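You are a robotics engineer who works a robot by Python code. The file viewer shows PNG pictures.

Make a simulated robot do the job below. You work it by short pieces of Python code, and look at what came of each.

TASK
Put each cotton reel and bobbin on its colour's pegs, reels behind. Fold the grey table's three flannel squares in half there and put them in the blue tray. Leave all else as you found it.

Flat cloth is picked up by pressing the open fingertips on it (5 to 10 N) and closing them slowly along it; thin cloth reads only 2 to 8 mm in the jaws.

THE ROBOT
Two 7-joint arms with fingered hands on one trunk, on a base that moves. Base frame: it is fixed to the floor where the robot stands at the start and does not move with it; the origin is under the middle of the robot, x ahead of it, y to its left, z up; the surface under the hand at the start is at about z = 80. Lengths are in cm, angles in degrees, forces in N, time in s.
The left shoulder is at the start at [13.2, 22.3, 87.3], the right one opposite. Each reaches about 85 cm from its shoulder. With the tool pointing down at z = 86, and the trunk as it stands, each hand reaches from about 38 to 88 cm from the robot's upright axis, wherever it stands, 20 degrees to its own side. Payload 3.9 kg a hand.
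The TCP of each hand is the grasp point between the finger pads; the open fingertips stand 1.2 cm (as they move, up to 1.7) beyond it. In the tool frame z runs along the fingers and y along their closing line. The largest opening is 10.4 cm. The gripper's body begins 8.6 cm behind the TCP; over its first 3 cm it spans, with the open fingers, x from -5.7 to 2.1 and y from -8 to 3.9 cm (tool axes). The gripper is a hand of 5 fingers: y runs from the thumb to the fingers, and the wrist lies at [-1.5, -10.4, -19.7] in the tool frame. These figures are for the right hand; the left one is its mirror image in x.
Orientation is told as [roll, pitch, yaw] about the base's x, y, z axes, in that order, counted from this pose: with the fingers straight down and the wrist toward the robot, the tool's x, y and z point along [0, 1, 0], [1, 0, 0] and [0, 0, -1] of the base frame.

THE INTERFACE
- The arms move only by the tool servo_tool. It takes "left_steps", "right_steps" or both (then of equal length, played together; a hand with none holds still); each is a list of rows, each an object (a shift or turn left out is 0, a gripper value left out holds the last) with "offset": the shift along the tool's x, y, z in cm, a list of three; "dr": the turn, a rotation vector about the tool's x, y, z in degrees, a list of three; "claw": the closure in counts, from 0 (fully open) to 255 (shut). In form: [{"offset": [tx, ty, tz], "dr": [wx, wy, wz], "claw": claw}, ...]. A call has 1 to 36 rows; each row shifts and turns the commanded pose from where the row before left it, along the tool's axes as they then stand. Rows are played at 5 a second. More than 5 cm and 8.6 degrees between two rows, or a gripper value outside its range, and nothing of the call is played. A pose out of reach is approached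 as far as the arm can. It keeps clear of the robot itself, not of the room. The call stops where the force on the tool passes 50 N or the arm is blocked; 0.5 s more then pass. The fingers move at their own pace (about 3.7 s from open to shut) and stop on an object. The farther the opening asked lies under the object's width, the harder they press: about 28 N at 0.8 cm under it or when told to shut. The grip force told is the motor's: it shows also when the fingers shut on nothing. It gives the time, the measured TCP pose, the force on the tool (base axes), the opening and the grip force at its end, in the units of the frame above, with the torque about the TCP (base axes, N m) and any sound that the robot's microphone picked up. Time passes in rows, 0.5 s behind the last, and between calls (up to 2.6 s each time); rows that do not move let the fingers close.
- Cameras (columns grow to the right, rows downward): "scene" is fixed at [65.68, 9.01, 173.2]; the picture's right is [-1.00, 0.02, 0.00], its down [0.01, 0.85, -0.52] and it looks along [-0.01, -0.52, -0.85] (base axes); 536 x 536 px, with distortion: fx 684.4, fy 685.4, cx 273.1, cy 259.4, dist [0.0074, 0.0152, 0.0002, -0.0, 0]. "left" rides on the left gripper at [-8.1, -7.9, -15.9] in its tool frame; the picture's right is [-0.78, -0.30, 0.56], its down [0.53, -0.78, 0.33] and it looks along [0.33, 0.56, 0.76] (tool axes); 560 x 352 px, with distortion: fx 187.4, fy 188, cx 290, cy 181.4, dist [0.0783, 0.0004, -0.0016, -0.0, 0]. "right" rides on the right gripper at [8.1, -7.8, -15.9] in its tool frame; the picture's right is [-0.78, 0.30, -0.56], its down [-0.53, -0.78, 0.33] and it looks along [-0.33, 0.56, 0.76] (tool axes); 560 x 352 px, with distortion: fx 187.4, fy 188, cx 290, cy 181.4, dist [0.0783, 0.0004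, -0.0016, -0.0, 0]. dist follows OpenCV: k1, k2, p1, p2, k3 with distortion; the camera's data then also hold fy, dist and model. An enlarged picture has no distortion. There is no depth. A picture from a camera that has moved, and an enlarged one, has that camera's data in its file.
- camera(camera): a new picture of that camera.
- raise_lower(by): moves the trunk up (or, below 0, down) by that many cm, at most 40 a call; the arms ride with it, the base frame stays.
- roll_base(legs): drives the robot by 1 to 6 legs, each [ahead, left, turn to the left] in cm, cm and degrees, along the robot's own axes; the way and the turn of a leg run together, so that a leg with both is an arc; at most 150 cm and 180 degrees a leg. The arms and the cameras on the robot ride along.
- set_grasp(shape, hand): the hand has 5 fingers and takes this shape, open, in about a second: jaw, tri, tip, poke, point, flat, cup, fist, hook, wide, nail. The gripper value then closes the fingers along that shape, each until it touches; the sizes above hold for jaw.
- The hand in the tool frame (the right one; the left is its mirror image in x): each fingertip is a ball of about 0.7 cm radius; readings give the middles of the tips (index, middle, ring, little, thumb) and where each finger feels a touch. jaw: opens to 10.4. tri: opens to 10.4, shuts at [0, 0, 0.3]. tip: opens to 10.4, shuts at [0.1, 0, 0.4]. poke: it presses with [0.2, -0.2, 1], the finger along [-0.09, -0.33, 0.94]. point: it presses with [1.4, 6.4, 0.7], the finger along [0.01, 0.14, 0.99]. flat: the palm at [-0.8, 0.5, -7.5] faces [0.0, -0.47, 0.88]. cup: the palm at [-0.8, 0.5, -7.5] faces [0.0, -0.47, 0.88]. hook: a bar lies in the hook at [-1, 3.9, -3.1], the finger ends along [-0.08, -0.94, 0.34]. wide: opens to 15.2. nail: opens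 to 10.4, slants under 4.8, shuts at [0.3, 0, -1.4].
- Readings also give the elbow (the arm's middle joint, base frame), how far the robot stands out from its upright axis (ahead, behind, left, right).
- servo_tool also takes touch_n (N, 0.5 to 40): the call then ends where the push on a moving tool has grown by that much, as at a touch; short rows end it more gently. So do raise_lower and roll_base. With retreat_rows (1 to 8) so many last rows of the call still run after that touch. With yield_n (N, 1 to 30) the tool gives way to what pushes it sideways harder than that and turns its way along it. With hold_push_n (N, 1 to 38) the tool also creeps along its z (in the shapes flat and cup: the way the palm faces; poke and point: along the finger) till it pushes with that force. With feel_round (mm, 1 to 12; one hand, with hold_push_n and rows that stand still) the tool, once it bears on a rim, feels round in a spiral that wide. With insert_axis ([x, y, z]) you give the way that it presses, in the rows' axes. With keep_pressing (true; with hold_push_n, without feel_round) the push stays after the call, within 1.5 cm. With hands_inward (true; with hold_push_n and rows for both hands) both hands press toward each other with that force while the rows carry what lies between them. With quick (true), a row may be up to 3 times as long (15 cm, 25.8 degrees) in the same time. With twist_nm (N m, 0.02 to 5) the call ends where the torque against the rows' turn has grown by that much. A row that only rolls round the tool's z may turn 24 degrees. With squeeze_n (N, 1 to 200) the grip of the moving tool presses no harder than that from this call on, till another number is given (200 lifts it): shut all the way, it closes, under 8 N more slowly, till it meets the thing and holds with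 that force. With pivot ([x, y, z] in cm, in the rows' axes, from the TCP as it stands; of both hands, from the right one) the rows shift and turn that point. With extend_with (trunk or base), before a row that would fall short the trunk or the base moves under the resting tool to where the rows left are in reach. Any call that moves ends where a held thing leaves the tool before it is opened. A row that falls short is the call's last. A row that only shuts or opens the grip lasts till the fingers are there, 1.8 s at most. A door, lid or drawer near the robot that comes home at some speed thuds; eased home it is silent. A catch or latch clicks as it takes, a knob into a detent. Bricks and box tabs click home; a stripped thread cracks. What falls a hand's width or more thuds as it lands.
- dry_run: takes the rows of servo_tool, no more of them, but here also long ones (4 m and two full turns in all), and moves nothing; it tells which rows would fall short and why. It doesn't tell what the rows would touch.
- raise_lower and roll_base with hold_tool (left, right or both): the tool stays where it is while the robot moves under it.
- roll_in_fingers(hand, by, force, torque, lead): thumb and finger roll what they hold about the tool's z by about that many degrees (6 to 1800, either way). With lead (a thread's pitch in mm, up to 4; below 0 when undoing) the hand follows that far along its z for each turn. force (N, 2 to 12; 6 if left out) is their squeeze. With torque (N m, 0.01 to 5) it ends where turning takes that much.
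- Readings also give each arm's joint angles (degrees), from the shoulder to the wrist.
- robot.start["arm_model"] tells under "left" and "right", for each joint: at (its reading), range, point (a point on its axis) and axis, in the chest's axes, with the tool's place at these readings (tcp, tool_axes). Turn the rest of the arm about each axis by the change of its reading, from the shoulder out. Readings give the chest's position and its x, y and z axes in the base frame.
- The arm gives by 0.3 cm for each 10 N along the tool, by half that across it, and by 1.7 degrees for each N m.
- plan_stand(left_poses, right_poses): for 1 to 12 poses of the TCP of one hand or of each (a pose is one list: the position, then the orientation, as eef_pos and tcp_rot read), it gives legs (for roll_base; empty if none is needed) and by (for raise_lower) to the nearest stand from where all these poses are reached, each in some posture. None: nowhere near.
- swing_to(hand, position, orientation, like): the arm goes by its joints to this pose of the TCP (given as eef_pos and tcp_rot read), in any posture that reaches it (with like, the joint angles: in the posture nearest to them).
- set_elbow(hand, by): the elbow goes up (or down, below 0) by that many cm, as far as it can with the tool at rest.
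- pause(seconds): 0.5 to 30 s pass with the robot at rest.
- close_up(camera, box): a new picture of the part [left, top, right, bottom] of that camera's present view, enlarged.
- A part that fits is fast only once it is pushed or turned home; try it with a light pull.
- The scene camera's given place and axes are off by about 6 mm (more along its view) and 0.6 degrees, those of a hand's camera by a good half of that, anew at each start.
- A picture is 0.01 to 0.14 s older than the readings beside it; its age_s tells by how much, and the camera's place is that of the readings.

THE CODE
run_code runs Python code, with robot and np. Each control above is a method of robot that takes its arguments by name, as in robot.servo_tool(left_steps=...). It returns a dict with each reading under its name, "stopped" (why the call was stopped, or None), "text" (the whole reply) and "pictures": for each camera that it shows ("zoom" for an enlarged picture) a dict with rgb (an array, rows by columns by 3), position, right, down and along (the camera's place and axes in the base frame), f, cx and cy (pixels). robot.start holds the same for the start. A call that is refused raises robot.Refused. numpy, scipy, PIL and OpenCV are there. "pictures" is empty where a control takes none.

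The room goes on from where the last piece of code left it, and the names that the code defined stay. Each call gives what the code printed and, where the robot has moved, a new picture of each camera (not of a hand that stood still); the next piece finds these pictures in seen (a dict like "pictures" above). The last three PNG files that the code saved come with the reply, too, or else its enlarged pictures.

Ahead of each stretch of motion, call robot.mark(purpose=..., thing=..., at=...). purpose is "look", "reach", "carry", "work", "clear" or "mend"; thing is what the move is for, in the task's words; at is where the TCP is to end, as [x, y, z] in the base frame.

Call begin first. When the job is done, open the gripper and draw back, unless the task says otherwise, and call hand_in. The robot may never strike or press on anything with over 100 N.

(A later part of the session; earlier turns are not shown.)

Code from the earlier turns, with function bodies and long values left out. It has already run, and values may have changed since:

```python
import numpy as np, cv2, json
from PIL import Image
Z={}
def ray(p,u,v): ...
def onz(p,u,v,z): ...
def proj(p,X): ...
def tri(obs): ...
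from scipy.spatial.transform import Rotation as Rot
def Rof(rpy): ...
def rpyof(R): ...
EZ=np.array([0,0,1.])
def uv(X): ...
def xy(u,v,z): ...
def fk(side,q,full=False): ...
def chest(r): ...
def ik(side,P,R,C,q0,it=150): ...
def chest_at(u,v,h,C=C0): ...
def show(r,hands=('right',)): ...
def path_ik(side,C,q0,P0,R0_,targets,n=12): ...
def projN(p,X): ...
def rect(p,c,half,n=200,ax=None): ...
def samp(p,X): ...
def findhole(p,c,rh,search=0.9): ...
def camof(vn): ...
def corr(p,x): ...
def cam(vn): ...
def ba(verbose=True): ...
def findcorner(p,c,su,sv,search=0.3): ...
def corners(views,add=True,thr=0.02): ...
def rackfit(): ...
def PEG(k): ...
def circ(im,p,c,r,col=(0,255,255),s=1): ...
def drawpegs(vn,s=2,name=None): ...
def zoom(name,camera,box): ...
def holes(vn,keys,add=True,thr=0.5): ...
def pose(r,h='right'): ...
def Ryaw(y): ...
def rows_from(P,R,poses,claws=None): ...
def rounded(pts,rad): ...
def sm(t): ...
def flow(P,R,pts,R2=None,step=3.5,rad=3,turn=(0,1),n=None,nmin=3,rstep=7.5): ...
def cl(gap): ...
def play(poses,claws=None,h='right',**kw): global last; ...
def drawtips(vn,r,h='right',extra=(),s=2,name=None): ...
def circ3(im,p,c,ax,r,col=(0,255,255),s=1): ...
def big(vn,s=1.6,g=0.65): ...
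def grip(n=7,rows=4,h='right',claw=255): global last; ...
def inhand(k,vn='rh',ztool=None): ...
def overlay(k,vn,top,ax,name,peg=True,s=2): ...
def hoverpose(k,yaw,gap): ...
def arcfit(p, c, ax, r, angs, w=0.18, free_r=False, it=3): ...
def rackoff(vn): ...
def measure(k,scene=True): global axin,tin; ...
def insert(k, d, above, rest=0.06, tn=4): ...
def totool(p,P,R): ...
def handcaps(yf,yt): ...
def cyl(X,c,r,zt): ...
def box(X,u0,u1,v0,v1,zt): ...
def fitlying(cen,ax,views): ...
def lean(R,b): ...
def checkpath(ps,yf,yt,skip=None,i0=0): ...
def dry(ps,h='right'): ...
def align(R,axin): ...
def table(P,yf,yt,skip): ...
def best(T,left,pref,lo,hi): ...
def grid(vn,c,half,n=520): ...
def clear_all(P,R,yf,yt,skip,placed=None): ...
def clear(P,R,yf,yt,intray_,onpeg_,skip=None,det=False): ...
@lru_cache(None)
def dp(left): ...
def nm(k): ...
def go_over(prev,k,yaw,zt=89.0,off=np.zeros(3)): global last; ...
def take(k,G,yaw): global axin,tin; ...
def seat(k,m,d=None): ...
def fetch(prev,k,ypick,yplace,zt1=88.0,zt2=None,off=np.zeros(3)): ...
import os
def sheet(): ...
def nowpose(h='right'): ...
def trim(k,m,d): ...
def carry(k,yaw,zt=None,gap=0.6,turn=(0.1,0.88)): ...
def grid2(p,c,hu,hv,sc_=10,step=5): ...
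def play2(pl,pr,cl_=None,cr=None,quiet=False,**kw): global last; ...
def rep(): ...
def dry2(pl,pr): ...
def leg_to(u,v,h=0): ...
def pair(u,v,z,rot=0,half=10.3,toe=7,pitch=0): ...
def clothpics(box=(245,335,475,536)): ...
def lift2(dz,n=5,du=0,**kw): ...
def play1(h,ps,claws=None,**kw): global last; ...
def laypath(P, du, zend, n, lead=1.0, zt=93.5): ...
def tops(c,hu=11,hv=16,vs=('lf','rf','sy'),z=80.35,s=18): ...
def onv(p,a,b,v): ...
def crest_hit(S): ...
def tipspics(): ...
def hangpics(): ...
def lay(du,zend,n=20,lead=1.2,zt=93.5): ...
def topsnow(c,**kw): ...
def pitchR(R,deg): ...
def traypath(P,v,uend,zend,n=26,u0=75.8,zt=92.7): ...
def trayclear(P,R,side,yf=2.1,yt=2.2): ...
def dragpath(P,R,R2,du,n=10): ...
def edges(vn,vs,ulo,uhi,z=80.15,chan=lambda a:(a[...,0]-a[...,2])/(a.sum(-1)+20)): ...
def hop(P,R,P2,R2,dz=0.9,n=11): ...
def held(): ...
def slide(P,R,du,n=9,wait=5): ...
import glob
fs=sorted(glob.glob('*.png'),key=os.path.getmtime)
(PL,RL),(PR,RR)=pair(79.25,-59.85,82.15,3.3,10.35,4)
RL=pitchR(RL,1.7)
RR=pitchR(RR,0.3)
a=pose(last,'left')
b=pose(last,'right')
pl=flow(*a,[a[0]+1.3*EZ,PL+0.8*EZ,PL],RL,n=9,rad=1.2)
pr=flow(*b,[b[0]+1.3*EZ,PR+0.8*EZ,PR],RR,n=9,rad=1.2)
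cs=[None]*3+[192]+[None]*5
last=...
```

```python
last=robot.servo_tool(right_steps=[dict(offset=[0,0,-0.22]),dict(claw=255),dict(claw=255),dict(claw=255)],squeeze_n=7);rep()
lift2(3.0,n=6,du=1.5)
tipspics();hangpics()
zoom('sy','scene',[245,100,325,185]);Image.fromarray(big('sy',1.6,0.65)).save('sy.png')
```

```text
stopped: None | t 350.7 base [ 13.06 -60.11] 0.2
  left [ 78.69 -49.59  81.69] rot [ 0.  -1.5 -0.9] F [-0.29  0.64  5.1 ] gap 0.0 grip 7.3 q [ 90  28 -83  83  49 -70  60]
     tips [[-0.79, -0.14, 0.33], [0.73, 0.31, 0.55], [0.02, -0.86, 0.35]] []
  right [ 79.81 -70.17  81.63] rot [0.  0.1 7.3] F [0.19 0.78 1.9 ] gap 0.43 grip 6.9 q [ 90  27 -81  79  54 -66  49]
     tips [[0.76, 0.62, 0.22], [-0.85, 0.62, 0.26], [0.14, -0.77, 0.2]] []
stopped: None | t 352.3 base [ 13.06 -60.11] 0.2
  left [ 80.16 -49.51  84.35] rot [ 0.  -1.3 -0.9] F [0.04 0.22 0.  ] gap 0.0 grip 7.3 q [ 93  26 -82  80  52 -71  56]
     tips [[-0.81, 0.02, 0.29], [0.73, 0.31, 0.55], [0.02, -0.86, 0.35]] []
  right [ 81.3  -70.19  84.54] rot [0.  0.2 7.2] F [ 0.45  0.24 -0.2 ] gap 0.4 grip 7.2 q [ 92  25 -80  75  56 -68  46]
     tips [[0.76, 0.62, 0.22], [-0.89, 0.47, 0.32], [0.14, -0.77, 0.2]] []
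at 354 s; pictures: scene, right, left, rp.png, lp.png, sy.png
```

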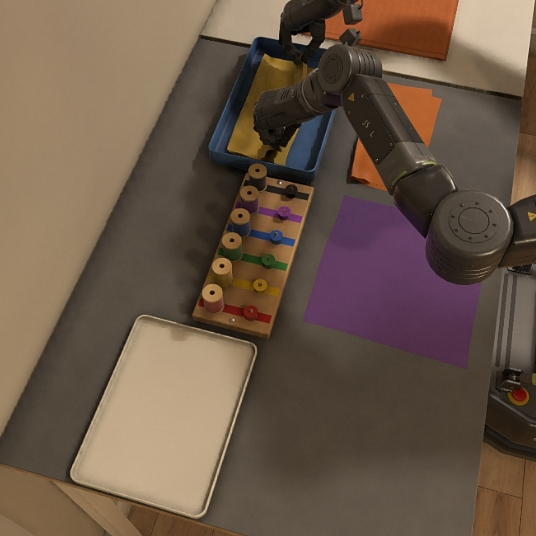

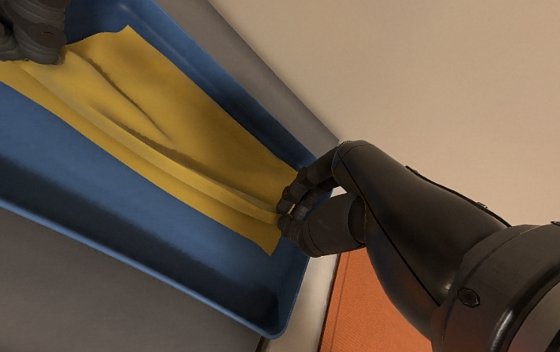

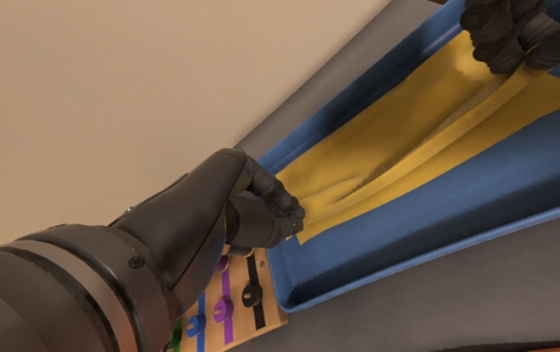

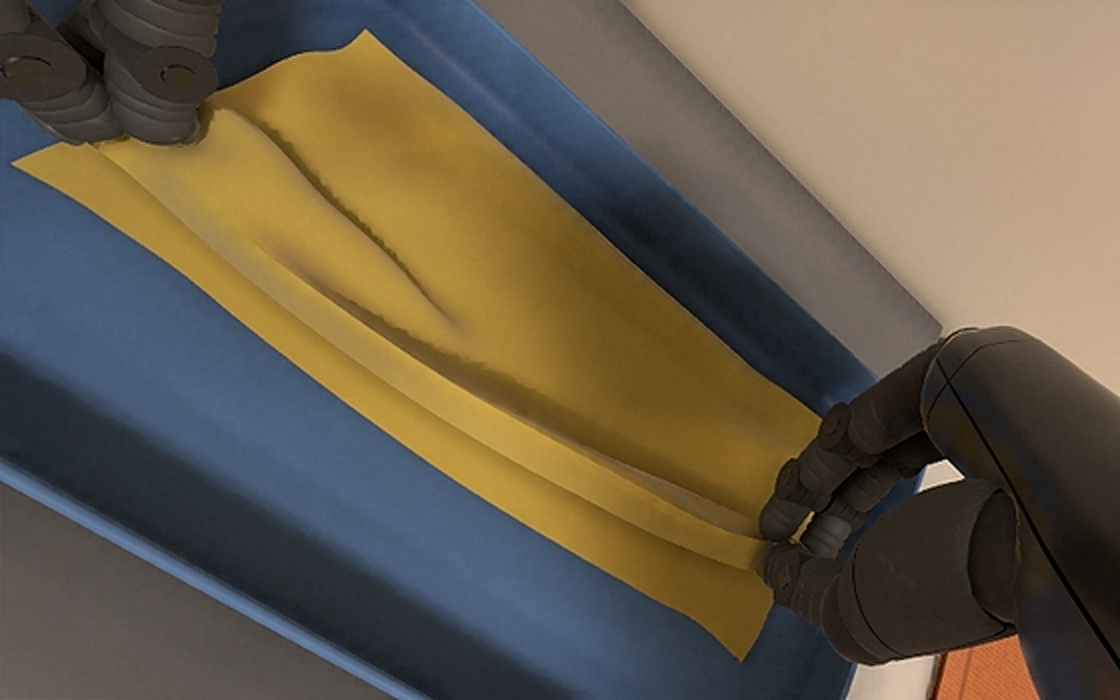

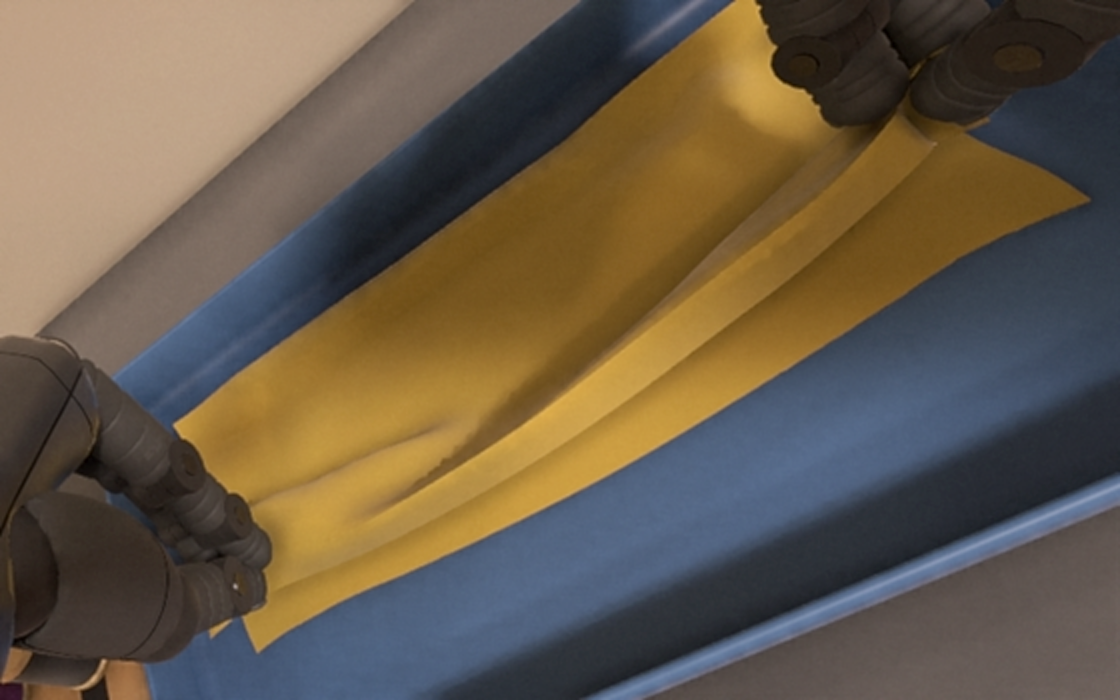

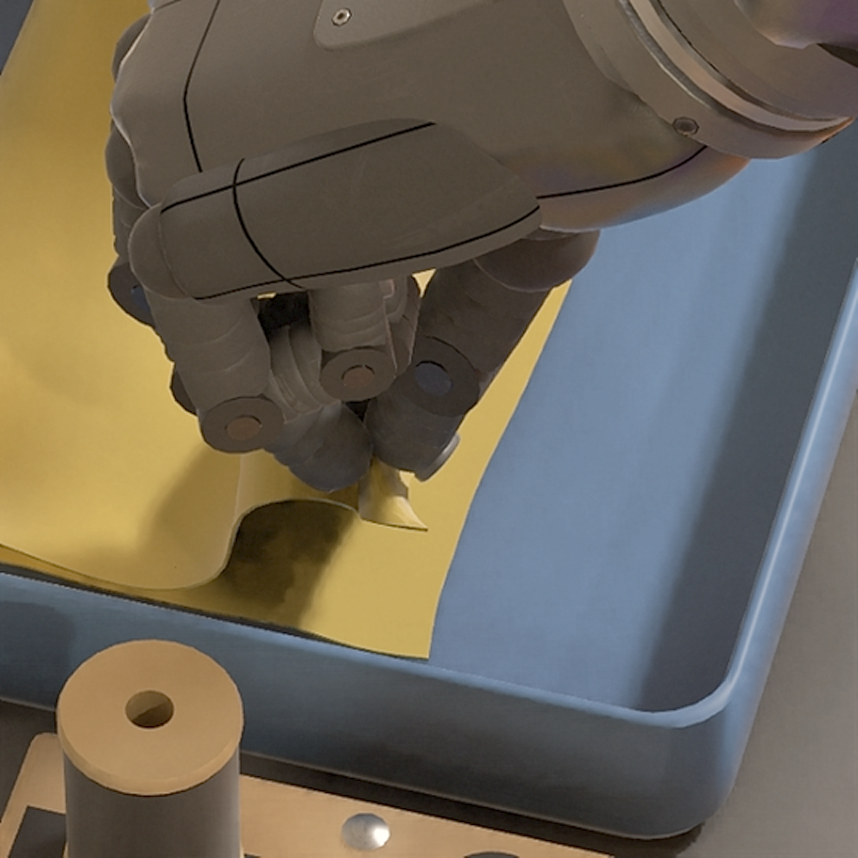

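```python
RL,RR=Ryaw(-3),Ryaw(5)
a=pose(last,'left');b=pose(last,'right')
VL,VR=-49.65,-70.1
pl=flow(*a,[xy(85.5,VL,92),xy(84,VL,109.5)],RL,n=22,rad=5);pr=flow(*b,[xy(86.0,VR,92.3),xy(84,VR,110.3)],RR,n=22,rad=5)
dry2(pl,pr)
for u_,z_,p_ in [(76,110,0),(72,110,0),(68,110,0),(65,110,0),(65,110,15),(65,110,25),(68,105,0),(65,105,0)]:
    print(u_,z_,p_,end=' ');dry2(pl+[(xy(u_,VL,z_),pitchR(RL,p_))],pr+[(xy(u_,VR,z_),pitchR(RR,p_))])
```

```text
['every row is in reach']
76 110 0 ['every row is in reach']
72 110 0 ['every row is in reach']
68 110 0 ['every row is in reach']
65 110 0 ['every row is in reach']
65 110 15 ['every row is in reach']
65 110 25 ['every row is in reach']
68 105 0 ['every row is in reach']
65 105 0 ['every row is in reach']
at 357 s; pictures: scene
```

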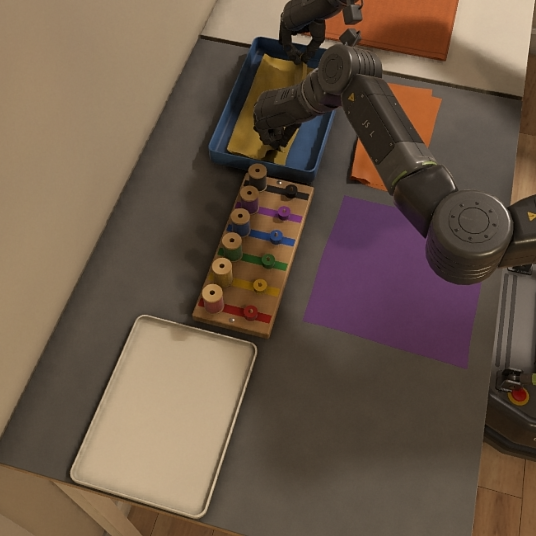

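```python
a=pose(last,'left');b=pose(last,'right')
pl=flow(*a,[xy(85.5,VL,92),xy(84.5,VL,110.3),xy(68,VL,110.3)],RL,n=34,rad=4.5,turn=(0,0.5));pr=flow(*b,[xy(86.0,VR,92.3),xy(84.5,VR,109.8),xy(68,VR,109.8)],RR,n=34,rad=4.5,turn=(0,0.5))
robot.mark(purpose='mend',thing='yellow flannel square',at=xy(68,-59.85,110).round(1).tolist())
if dry2(pl,pr): play2(pl,pr)
print(held());hangpics()
```

```text
['every row is in reach']
stopped: None | t 364.4 base [ 13.06 -60.11] 0.2
  left [ 67.9  -49.75 110.31] rot [ 0.2 -0.1 -3. ] F [ 0.   0.  -0.1] gap 0.0 grip 6.9 q [ 117   29  -68   92   74 -101   56]
     tips [[-0.81, 0.02, 0.29], [0.73, 0.31, 0.55], [0.02, -0.86, 0.35]] []
  right [ 67.95 -70.09 109.76] rot [-0.3 -0.1  5.4] F [ 0.17  1.2  -0.1 ] gap 0.4 grip 7.4 q [ 116   29  -68   93   74 -100   54]
     tips [[0.76, 0.62, 0.22], [-0.89, 0.47, 0.32], [-0.03, -0.6, 0.18]] []
True
at 365 s; pictures: scene, right, left, rp.png, lp.png
```

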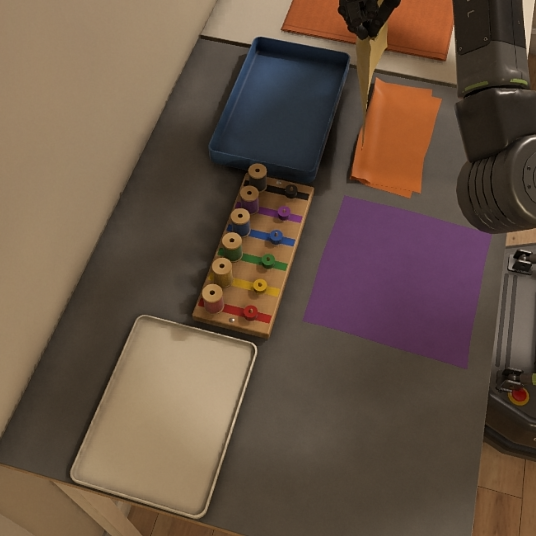

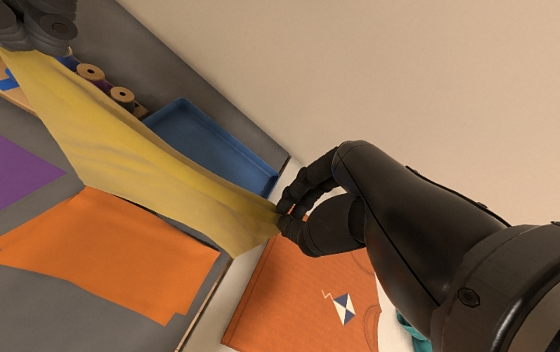

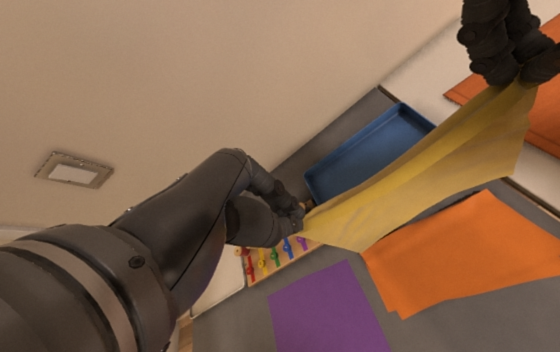

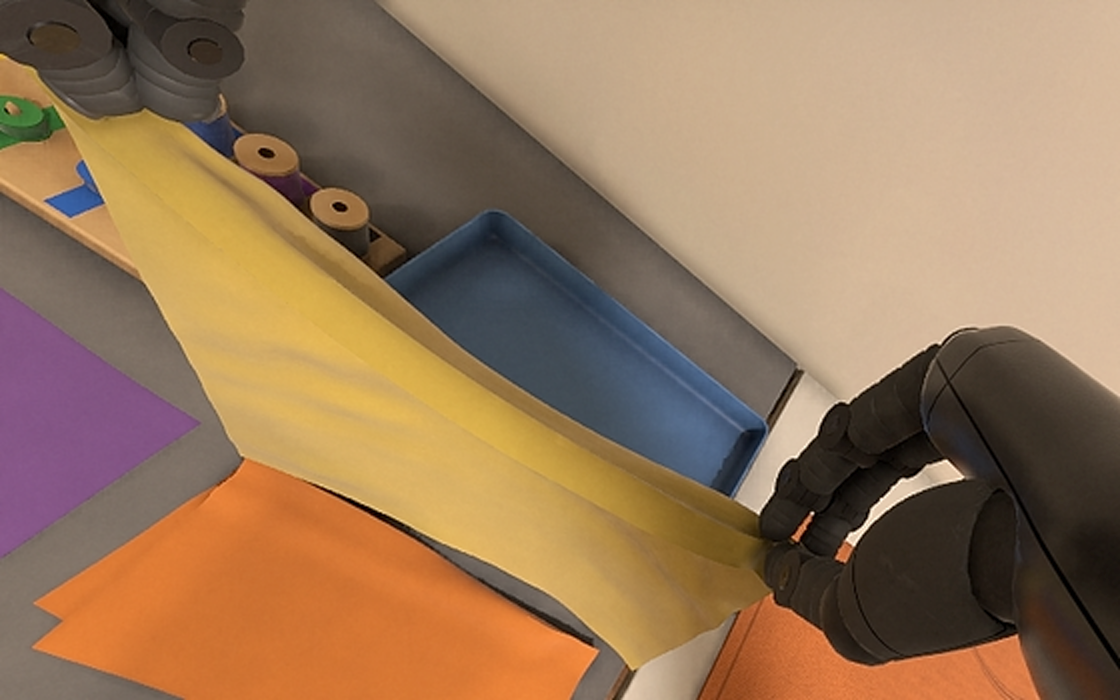

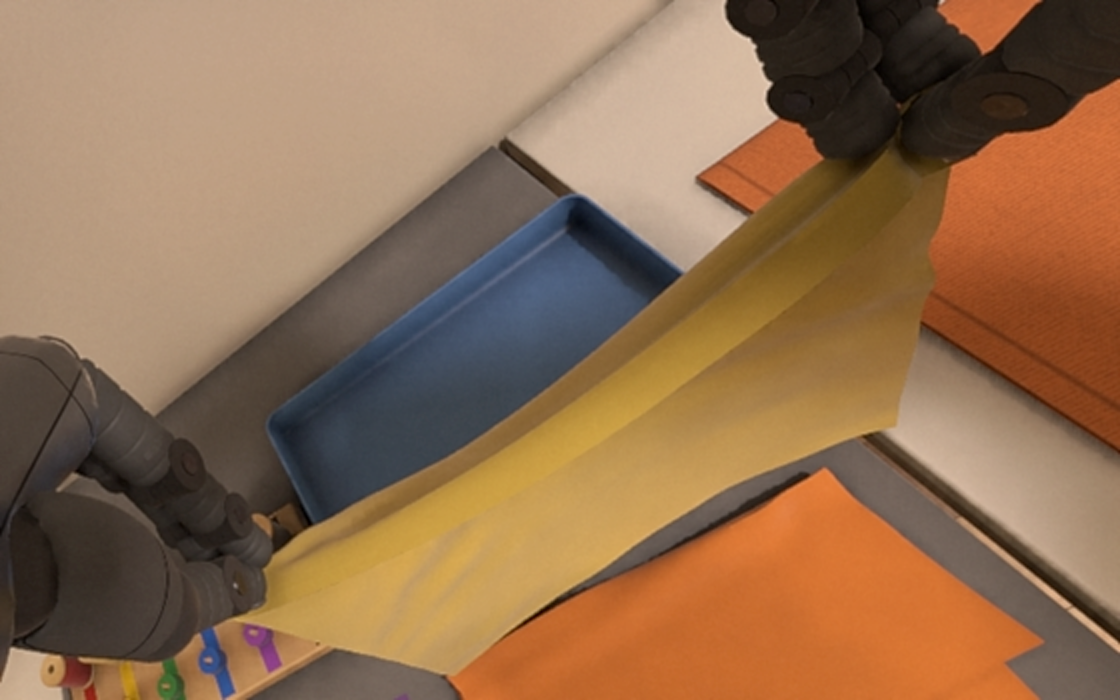

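```python
robot.mark(purpose='mend',thing='yellow flannel square',at=xy(57,-3,110).round(1).tolist())
last=robot.roll_base(legs=[leg_to(2,-3.3,0)]);rep();print(held())
hangpics()
zoom('sy','scene',[300,150,536,536]);Image.fromarray(big('sy',1.8,0.8)).save('sy.png')
```

```text
stopped: None | t 368.1 base [ 2.43 -3.02] 0.1
  left [ 56.91   6.91 110.28] rot [ 0.3  0.  -3.3] F [0.04 0.22 0.1 ] gap 0.0 grip 6.7 q [ 117   29  -68   92   74 -101   56]
     tips [[-0.81, 0.02, 0.29], [0.73, 0.31, 0.55], [0.02, -0.86, 0.35]] []
  right [ 56.88 -13.47 109.68] rot [-0.2  0.   5. ] F [0.2  0.37 0.1 ] gap 0.4 grip 6.6 q [ 116   30  -68   93   74 -100   54]
     tips [[0.76, 0.62, 0.22], [-0.89, 0.47, 0.32], [-0.03, -0.6, 0.18]] []
True
at 369 s; pictures: scene, right, left, rp.png, lp.png, sy.png
```

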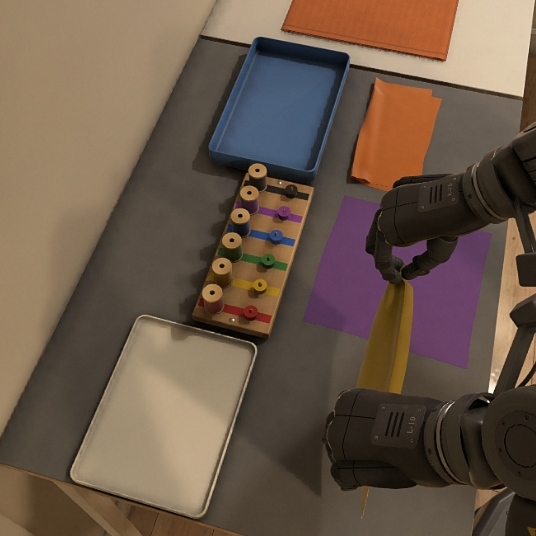

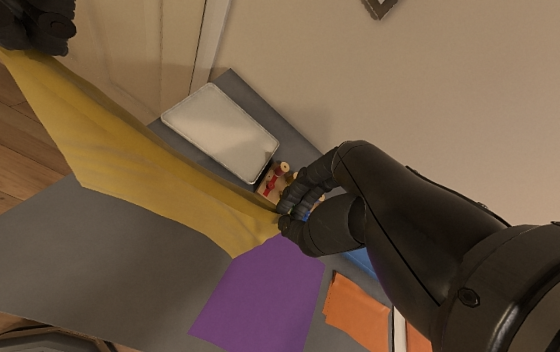

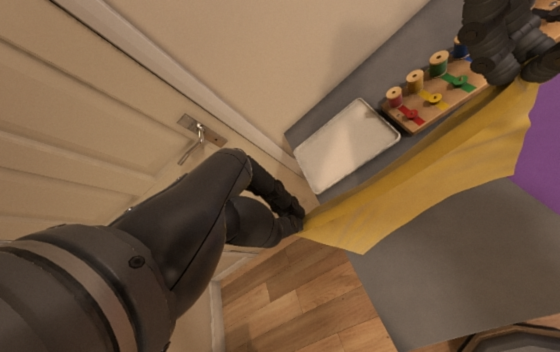

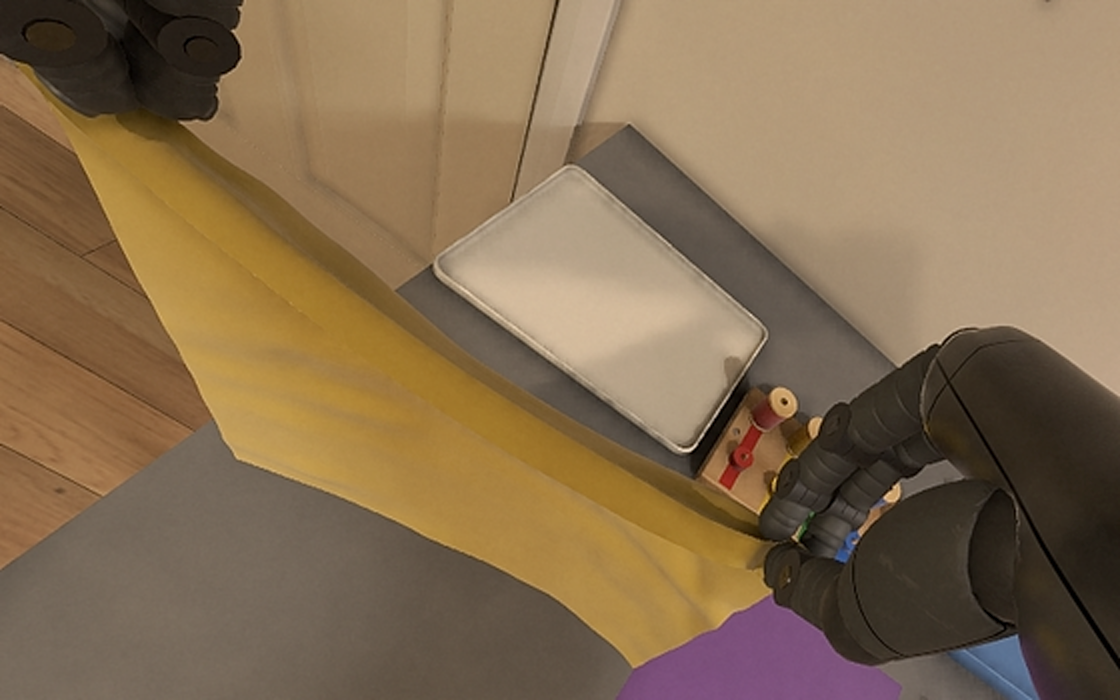

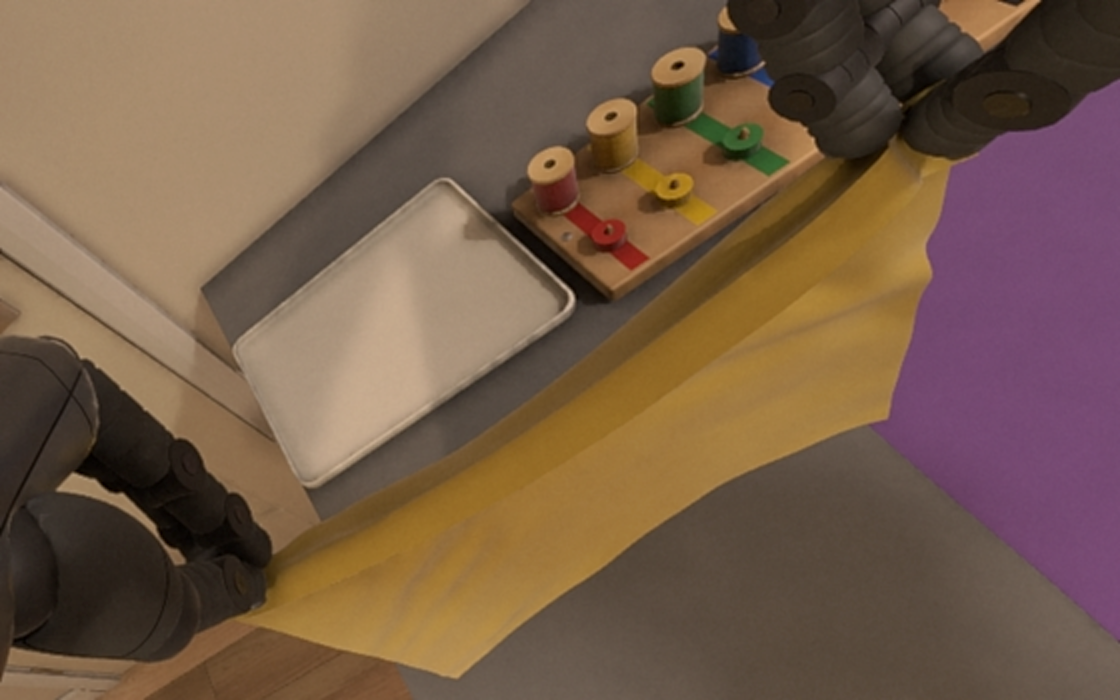

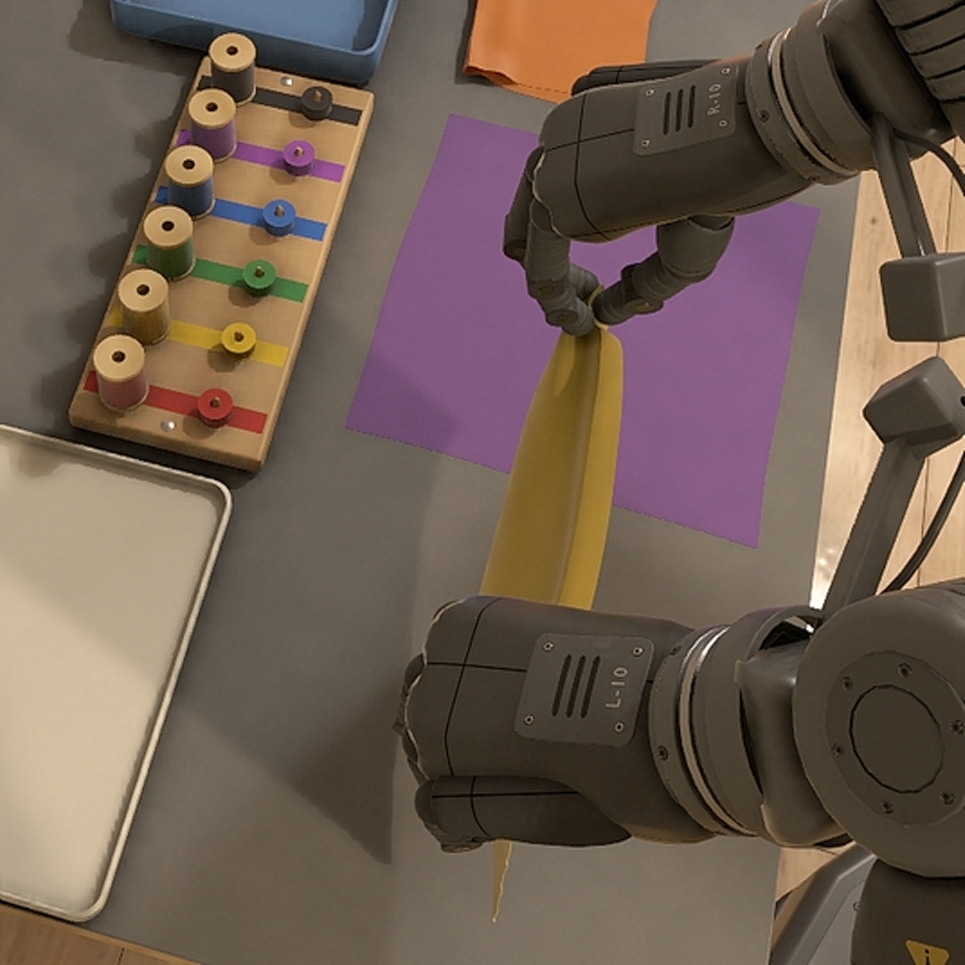

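```python
XL,e1=tri([(cam('rp'),236/2,459/2),(cam('lp'),459/2,677/2),(cam('sy'),494/1.8,922/1.8)])
XR,e2=tri([(cam('rp'),636/2,668/2),(cam('lp'),889/2,419/2)])
print(uv(XL),e1,uv(XR),e2,np.linalg.norm(XL-XR))
```

```text
[54.41  7.52 85.99] [0.06, 0.16, 0.19] [ 55.44 -17.2   86.33] [0.17, 0.17] 24.74728461821813
at 369 s; pictures: none, as the robot has not moved
```

```python
a=pose(last,'left');b=pose(last,'right')
VL,VR=8.35,-12.3
def lp_(P,pts,n):
    path,s=rounded([P]+pts,2.0);t=np.arange(1,n+1)/n;w=0.6*sm(t)+0.4*t
    return [np.array([np.interp(x*s[-1],s,path[:,j]) for j in range(3)]) for x in w]
RL,RR=Ryaw(-4),Ryaw(4)
def withR(ps,R,R2,frac=0.4):
    rv=Rot.from_matrix(R2@R.T).as_rotvec();n=len(ps)
    return [(p,Rot.from_rotvec(rv*sm((i+1)/n/frac)).as_matrix()@R) for i,p in enumerate(ps)]
pl=withR(lp_(a[0],[xy(56.6,VL,106.0),xy(59.0,VL,103.4),xy(68.6,VL,92.7)],22),a[1],RL)
pr=withR(lp_(b[0],[xy(56.1,VR,105.2),xy(58.5,VR,102.5),xy(68.4,VR,91.8)],22),b[1],RR)
robot.mark(purpose='mend',thing='yellow flannel square',at=xy(68.5,-2,92.3).round(1).tolist())
if dry2(pl,pr): play2(pl,pr)
print(held())
topsnow((61,-3),hu=11,z=80.15)
zoom('sy','scene',[270,380,450,536]);Image.fromarray(big('sy',1.6,0.7)).save('sy.png')
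```

```text
['every row is in reach']
stopped: None | t 374.1 base [ 2.42 -3.01] 0.1
  left [68.54  8.46 92.74] rot [ 0.  -0.2 -3.9] F [-0.03  0.1  -0.1 ] gap 0.0 grip 7.0 q [ 99  27 -76  79  60 -78  47]
     tips [[-0.88, -0.04, 0.24], [0.73, 0.31, 0.55], [-0.1, -0.78, 0.36]] []
  right [ 68.36 -12.15  91.79] rot [-0.4  0.1  4.1] F [0.15 0.56 0.2 ] gap 0.4 grip 7.3 q [ 98  24 -77  78  58 -78  50]
     tips [[0.76, 0.62, 0.22], [-0.89, 0.47, 0.32], [-0.03, -0.6, 0.18]] []
True
at 375 s; pictures: scene, right, left, tops.png, sy.png
```

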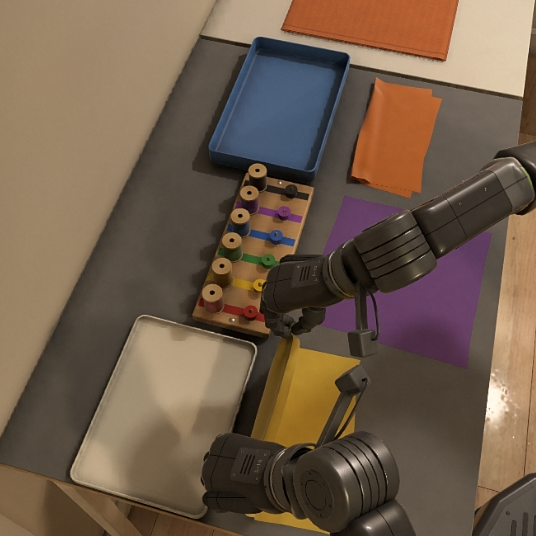

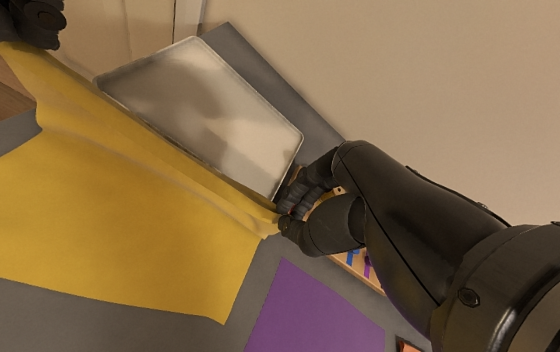

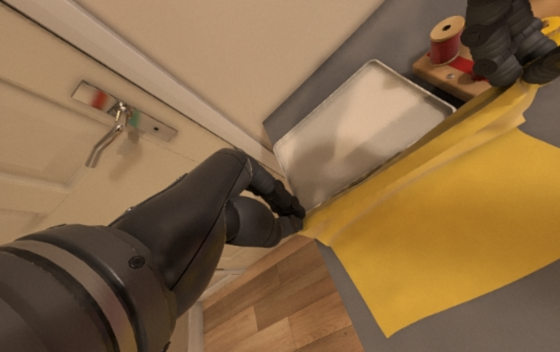

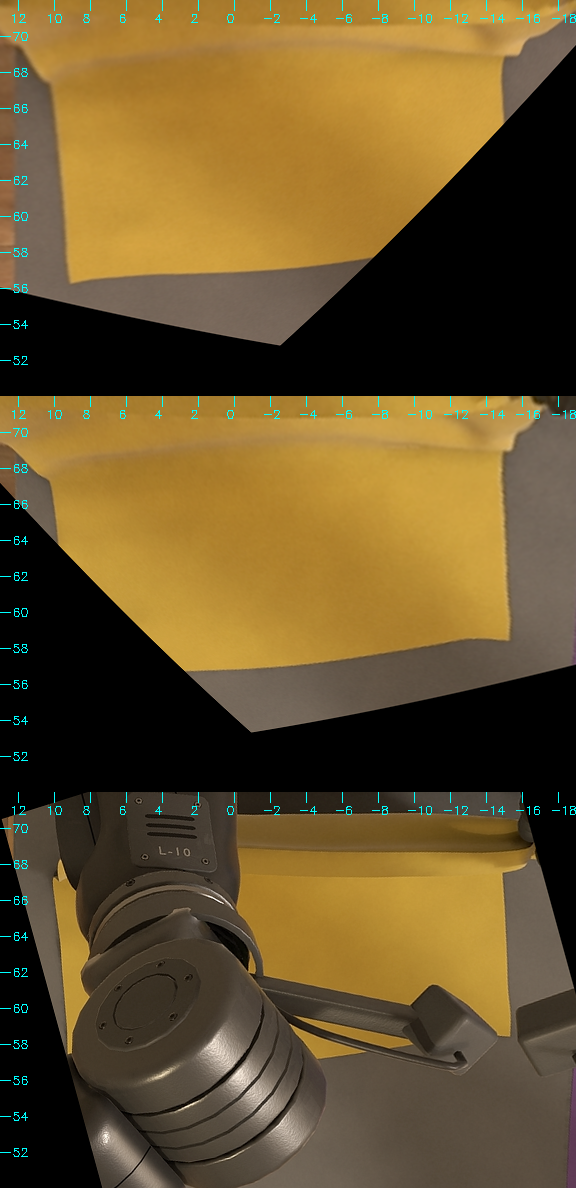

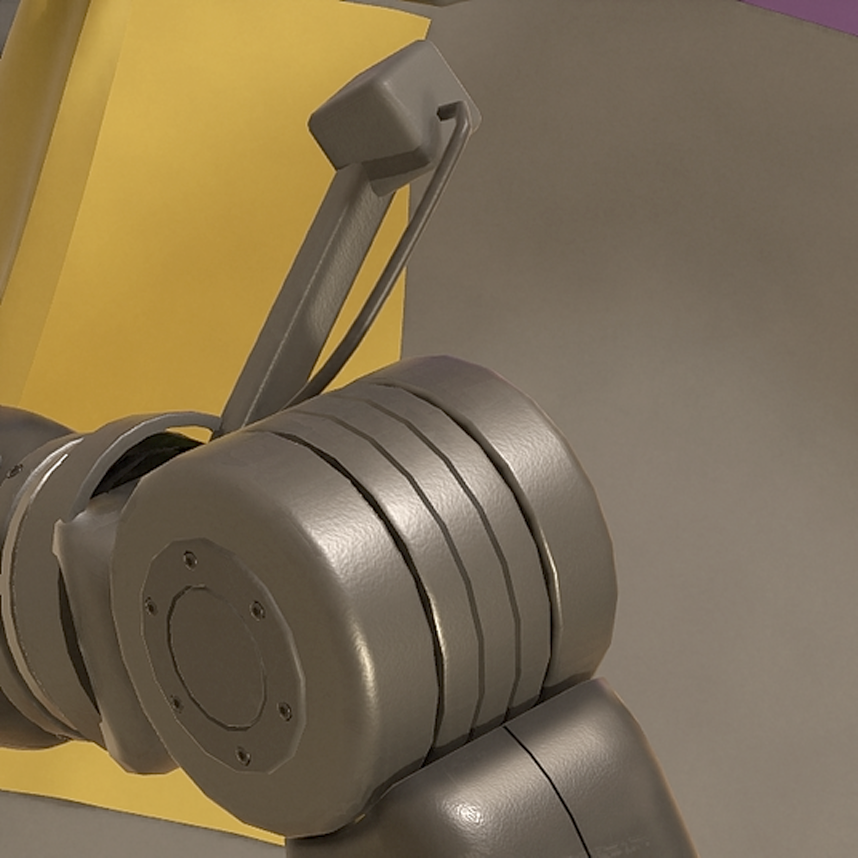

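```python
zoom('sy','scene',[255,300,345,390]);Image.fromarray(big('sy',1.6,0.65)).save('sy.png')
zoom('rp','right',[190,180,320,270]);zoom('lp','left',[270,190,400,280])
Image.fromarray(np.vstack([big('rp',1.5,0.8),big('lp',1.5,0.8)])).save('hp.png')
zoom('sp','scene',[215,470,315,536]);Image.fromarray(big('sp',1.6,0.65)).save('sp.png')
```

```text
at 378 s; pictures: sy.png, hp.png, sp.png
```

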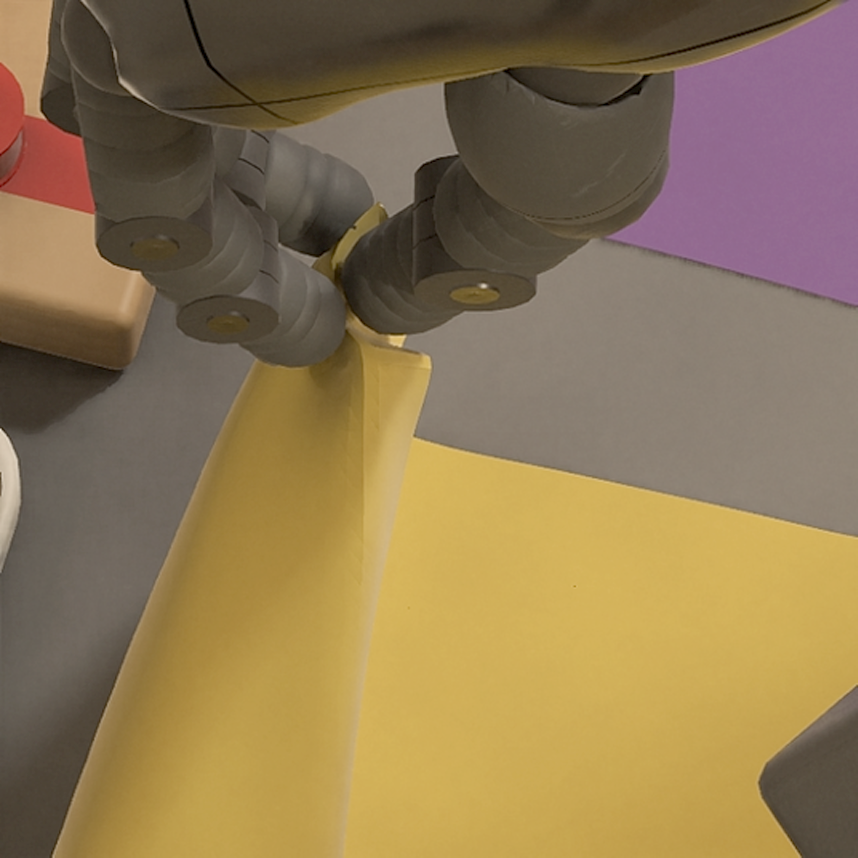

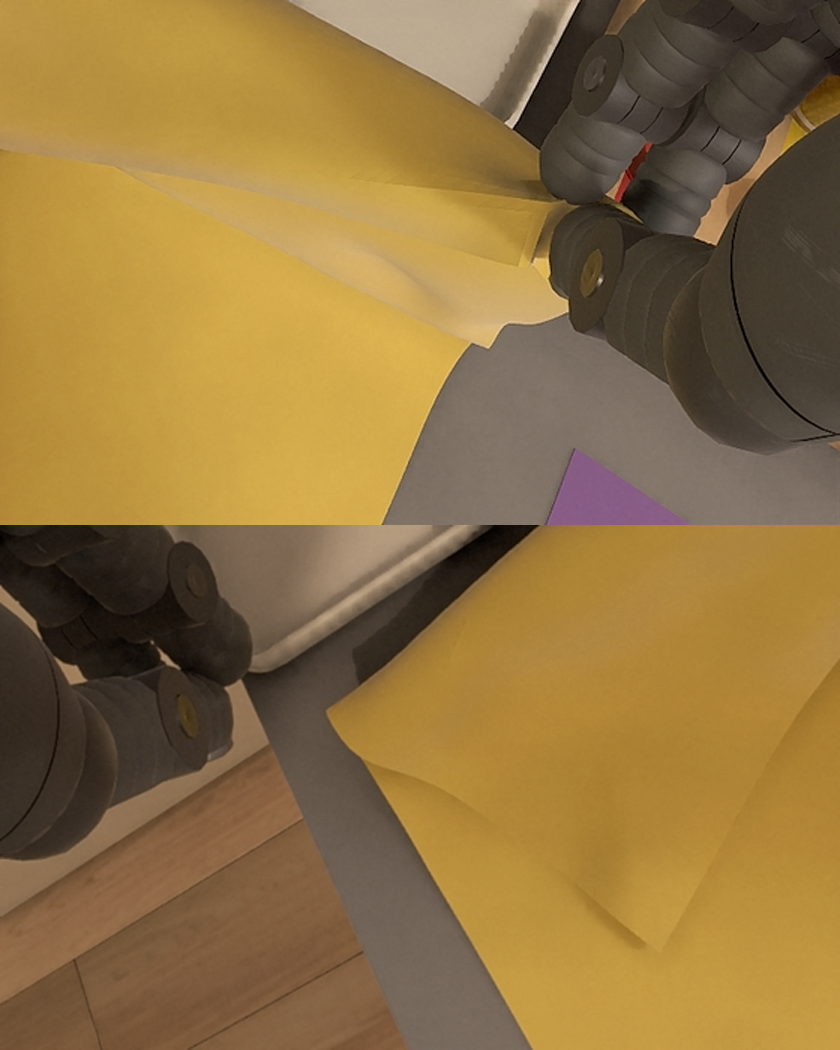

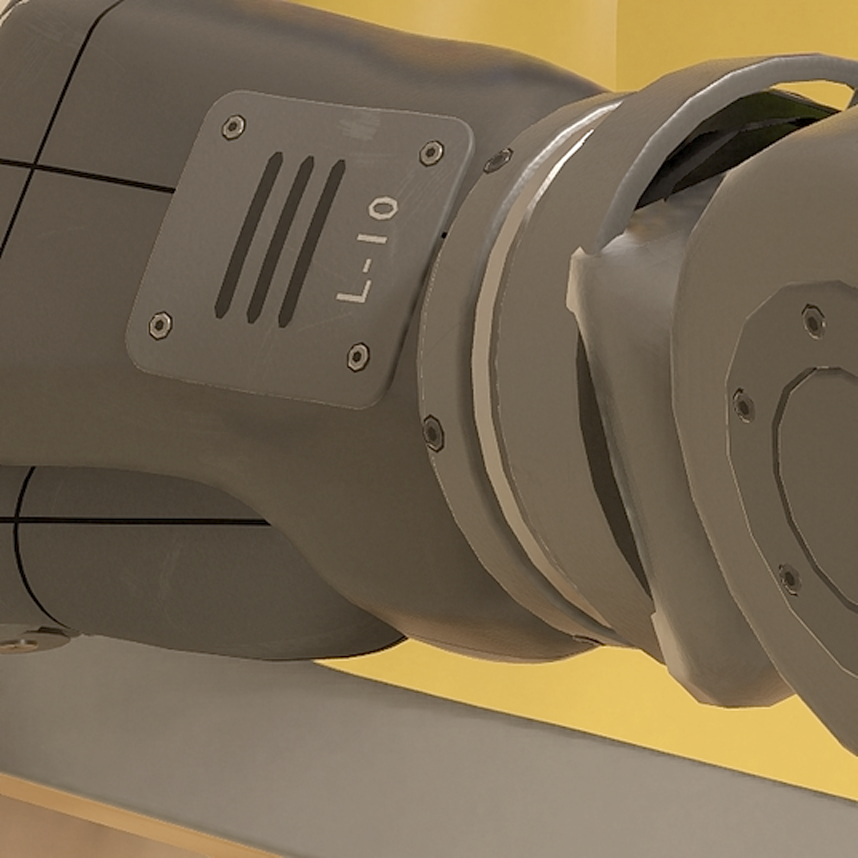

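```python
topsnow((62,-3),hu=12,z=80.3)
Image.fromarray(big('rf',2,0.8)).save('rp.png');Image.fromarray(big('lf',2,0.8)).save('lp.png')
```

```text
at 380 s; pictures: tops.png, rp.png, lp.png
```

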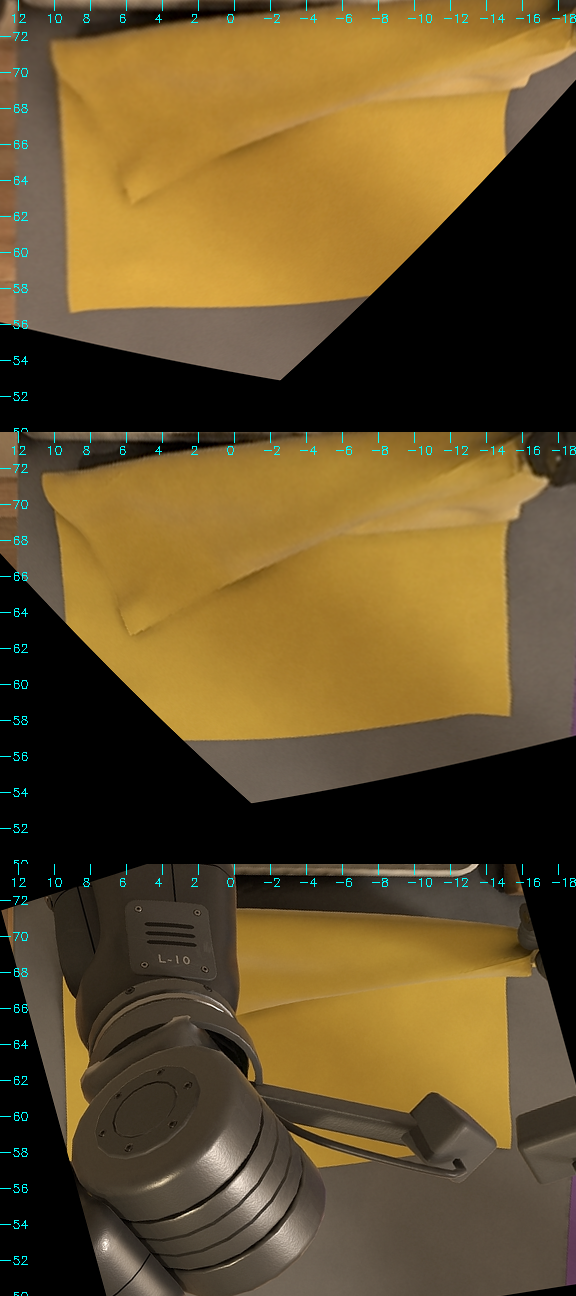

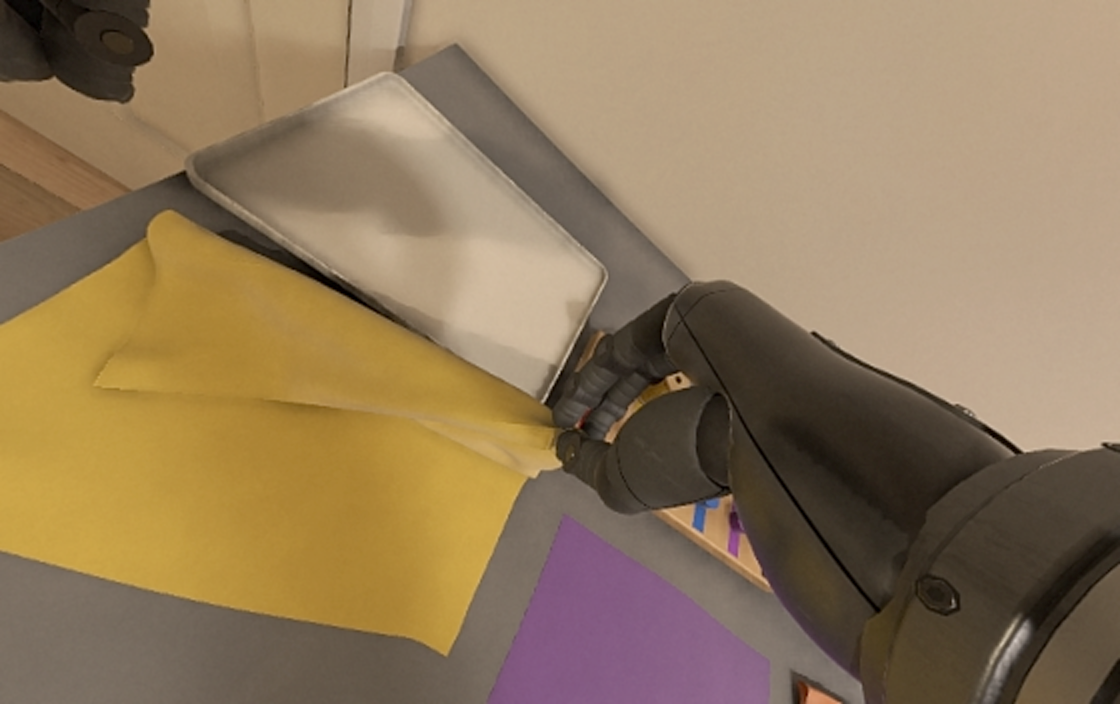

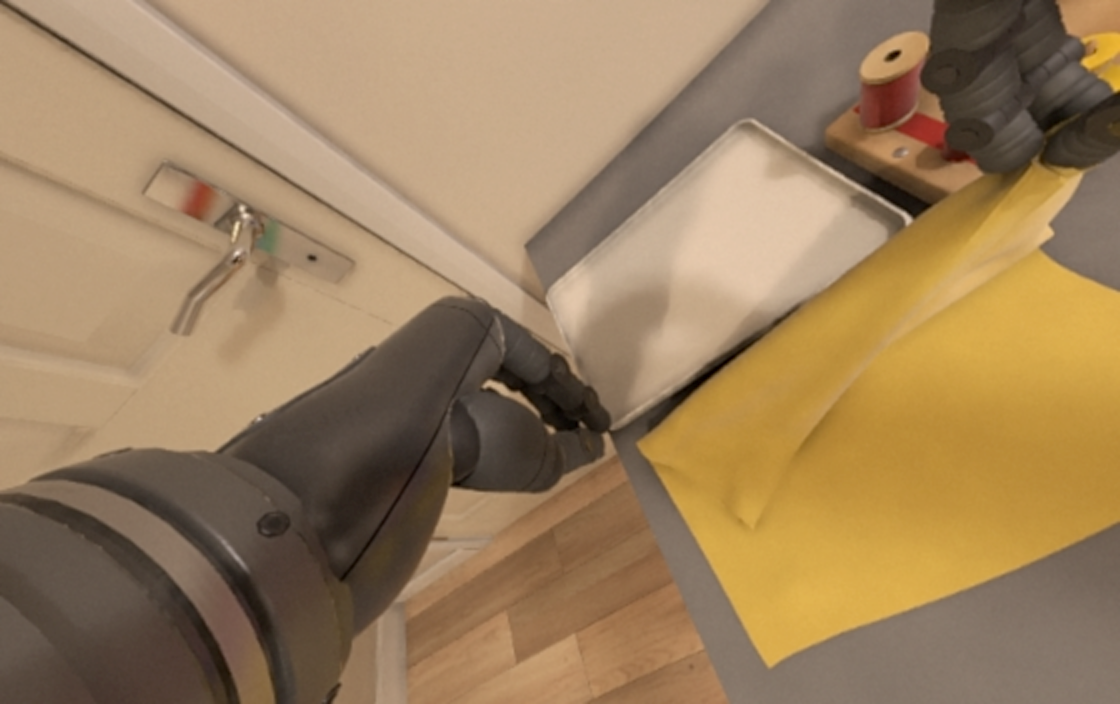

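```python
b=pose(last,'right')
def arcpts(th0,th1,r0,r1,v0_,v1_,n,uc=70.5,zc=81.0):
    out=[]
    for i in range(1,n+1):
        t=0.6*sm(i/n)+0.4*i/n;th=np.radians(th0+(th1-th0)*t);r_=r0+(r1-r0)*t
        out.append(xy(uc-r_*np.sin(th),v0_+(v1_-v0_)*t,zc+r_*np.cos(th)))
    return out
pr=withR(arcpts(11,62,11.0,10.8,-12.15,-13.2,13),b[1],Ryaw(6),1.0)
robot.mark(purpose='work',thing='yellow flannel square',at=pr[-1][0].round(1).tolist())
play1('right',pr)
topsnow((62,-3),hu=12,z=80.3)
Image.fromarray(big('rf',2,0.8)).save('rp.png');Image.fromarray(big('lf',2,0.8)).save('lp.png')
```

```text
stopped: None | t 382.9 base [ 2.42 -3.01] 0.1
  left [68.54  8.42 92.74] rot [ 0.  -0.2 -3.9] F [ 0.15 -0.16  0.2 ] gap 0.0 grip 3.1 q [ 99  27 -76  79  60 -78  47]
     tips [[-0.79, 0.25, 0.45], [0.77, 0.3, 0.4], [0.05, -0.67, 0.32]] []
  right [ 60.92 -13.25  86.14] rot [ 0.2 -0.1  6.1] F [0.05 0.54 0.4 ] gap 0.4 grip 7.5 q [ 92  34 -79 100  54 -78  60]
     tips [[0.76, 0.62, 0.22], [-0.89, 0.47, 0.32], [-0.03, -0.6, 0.18]] []
at 383 s; pictures: scene, right, tops.png, rp.png, lp.png
```

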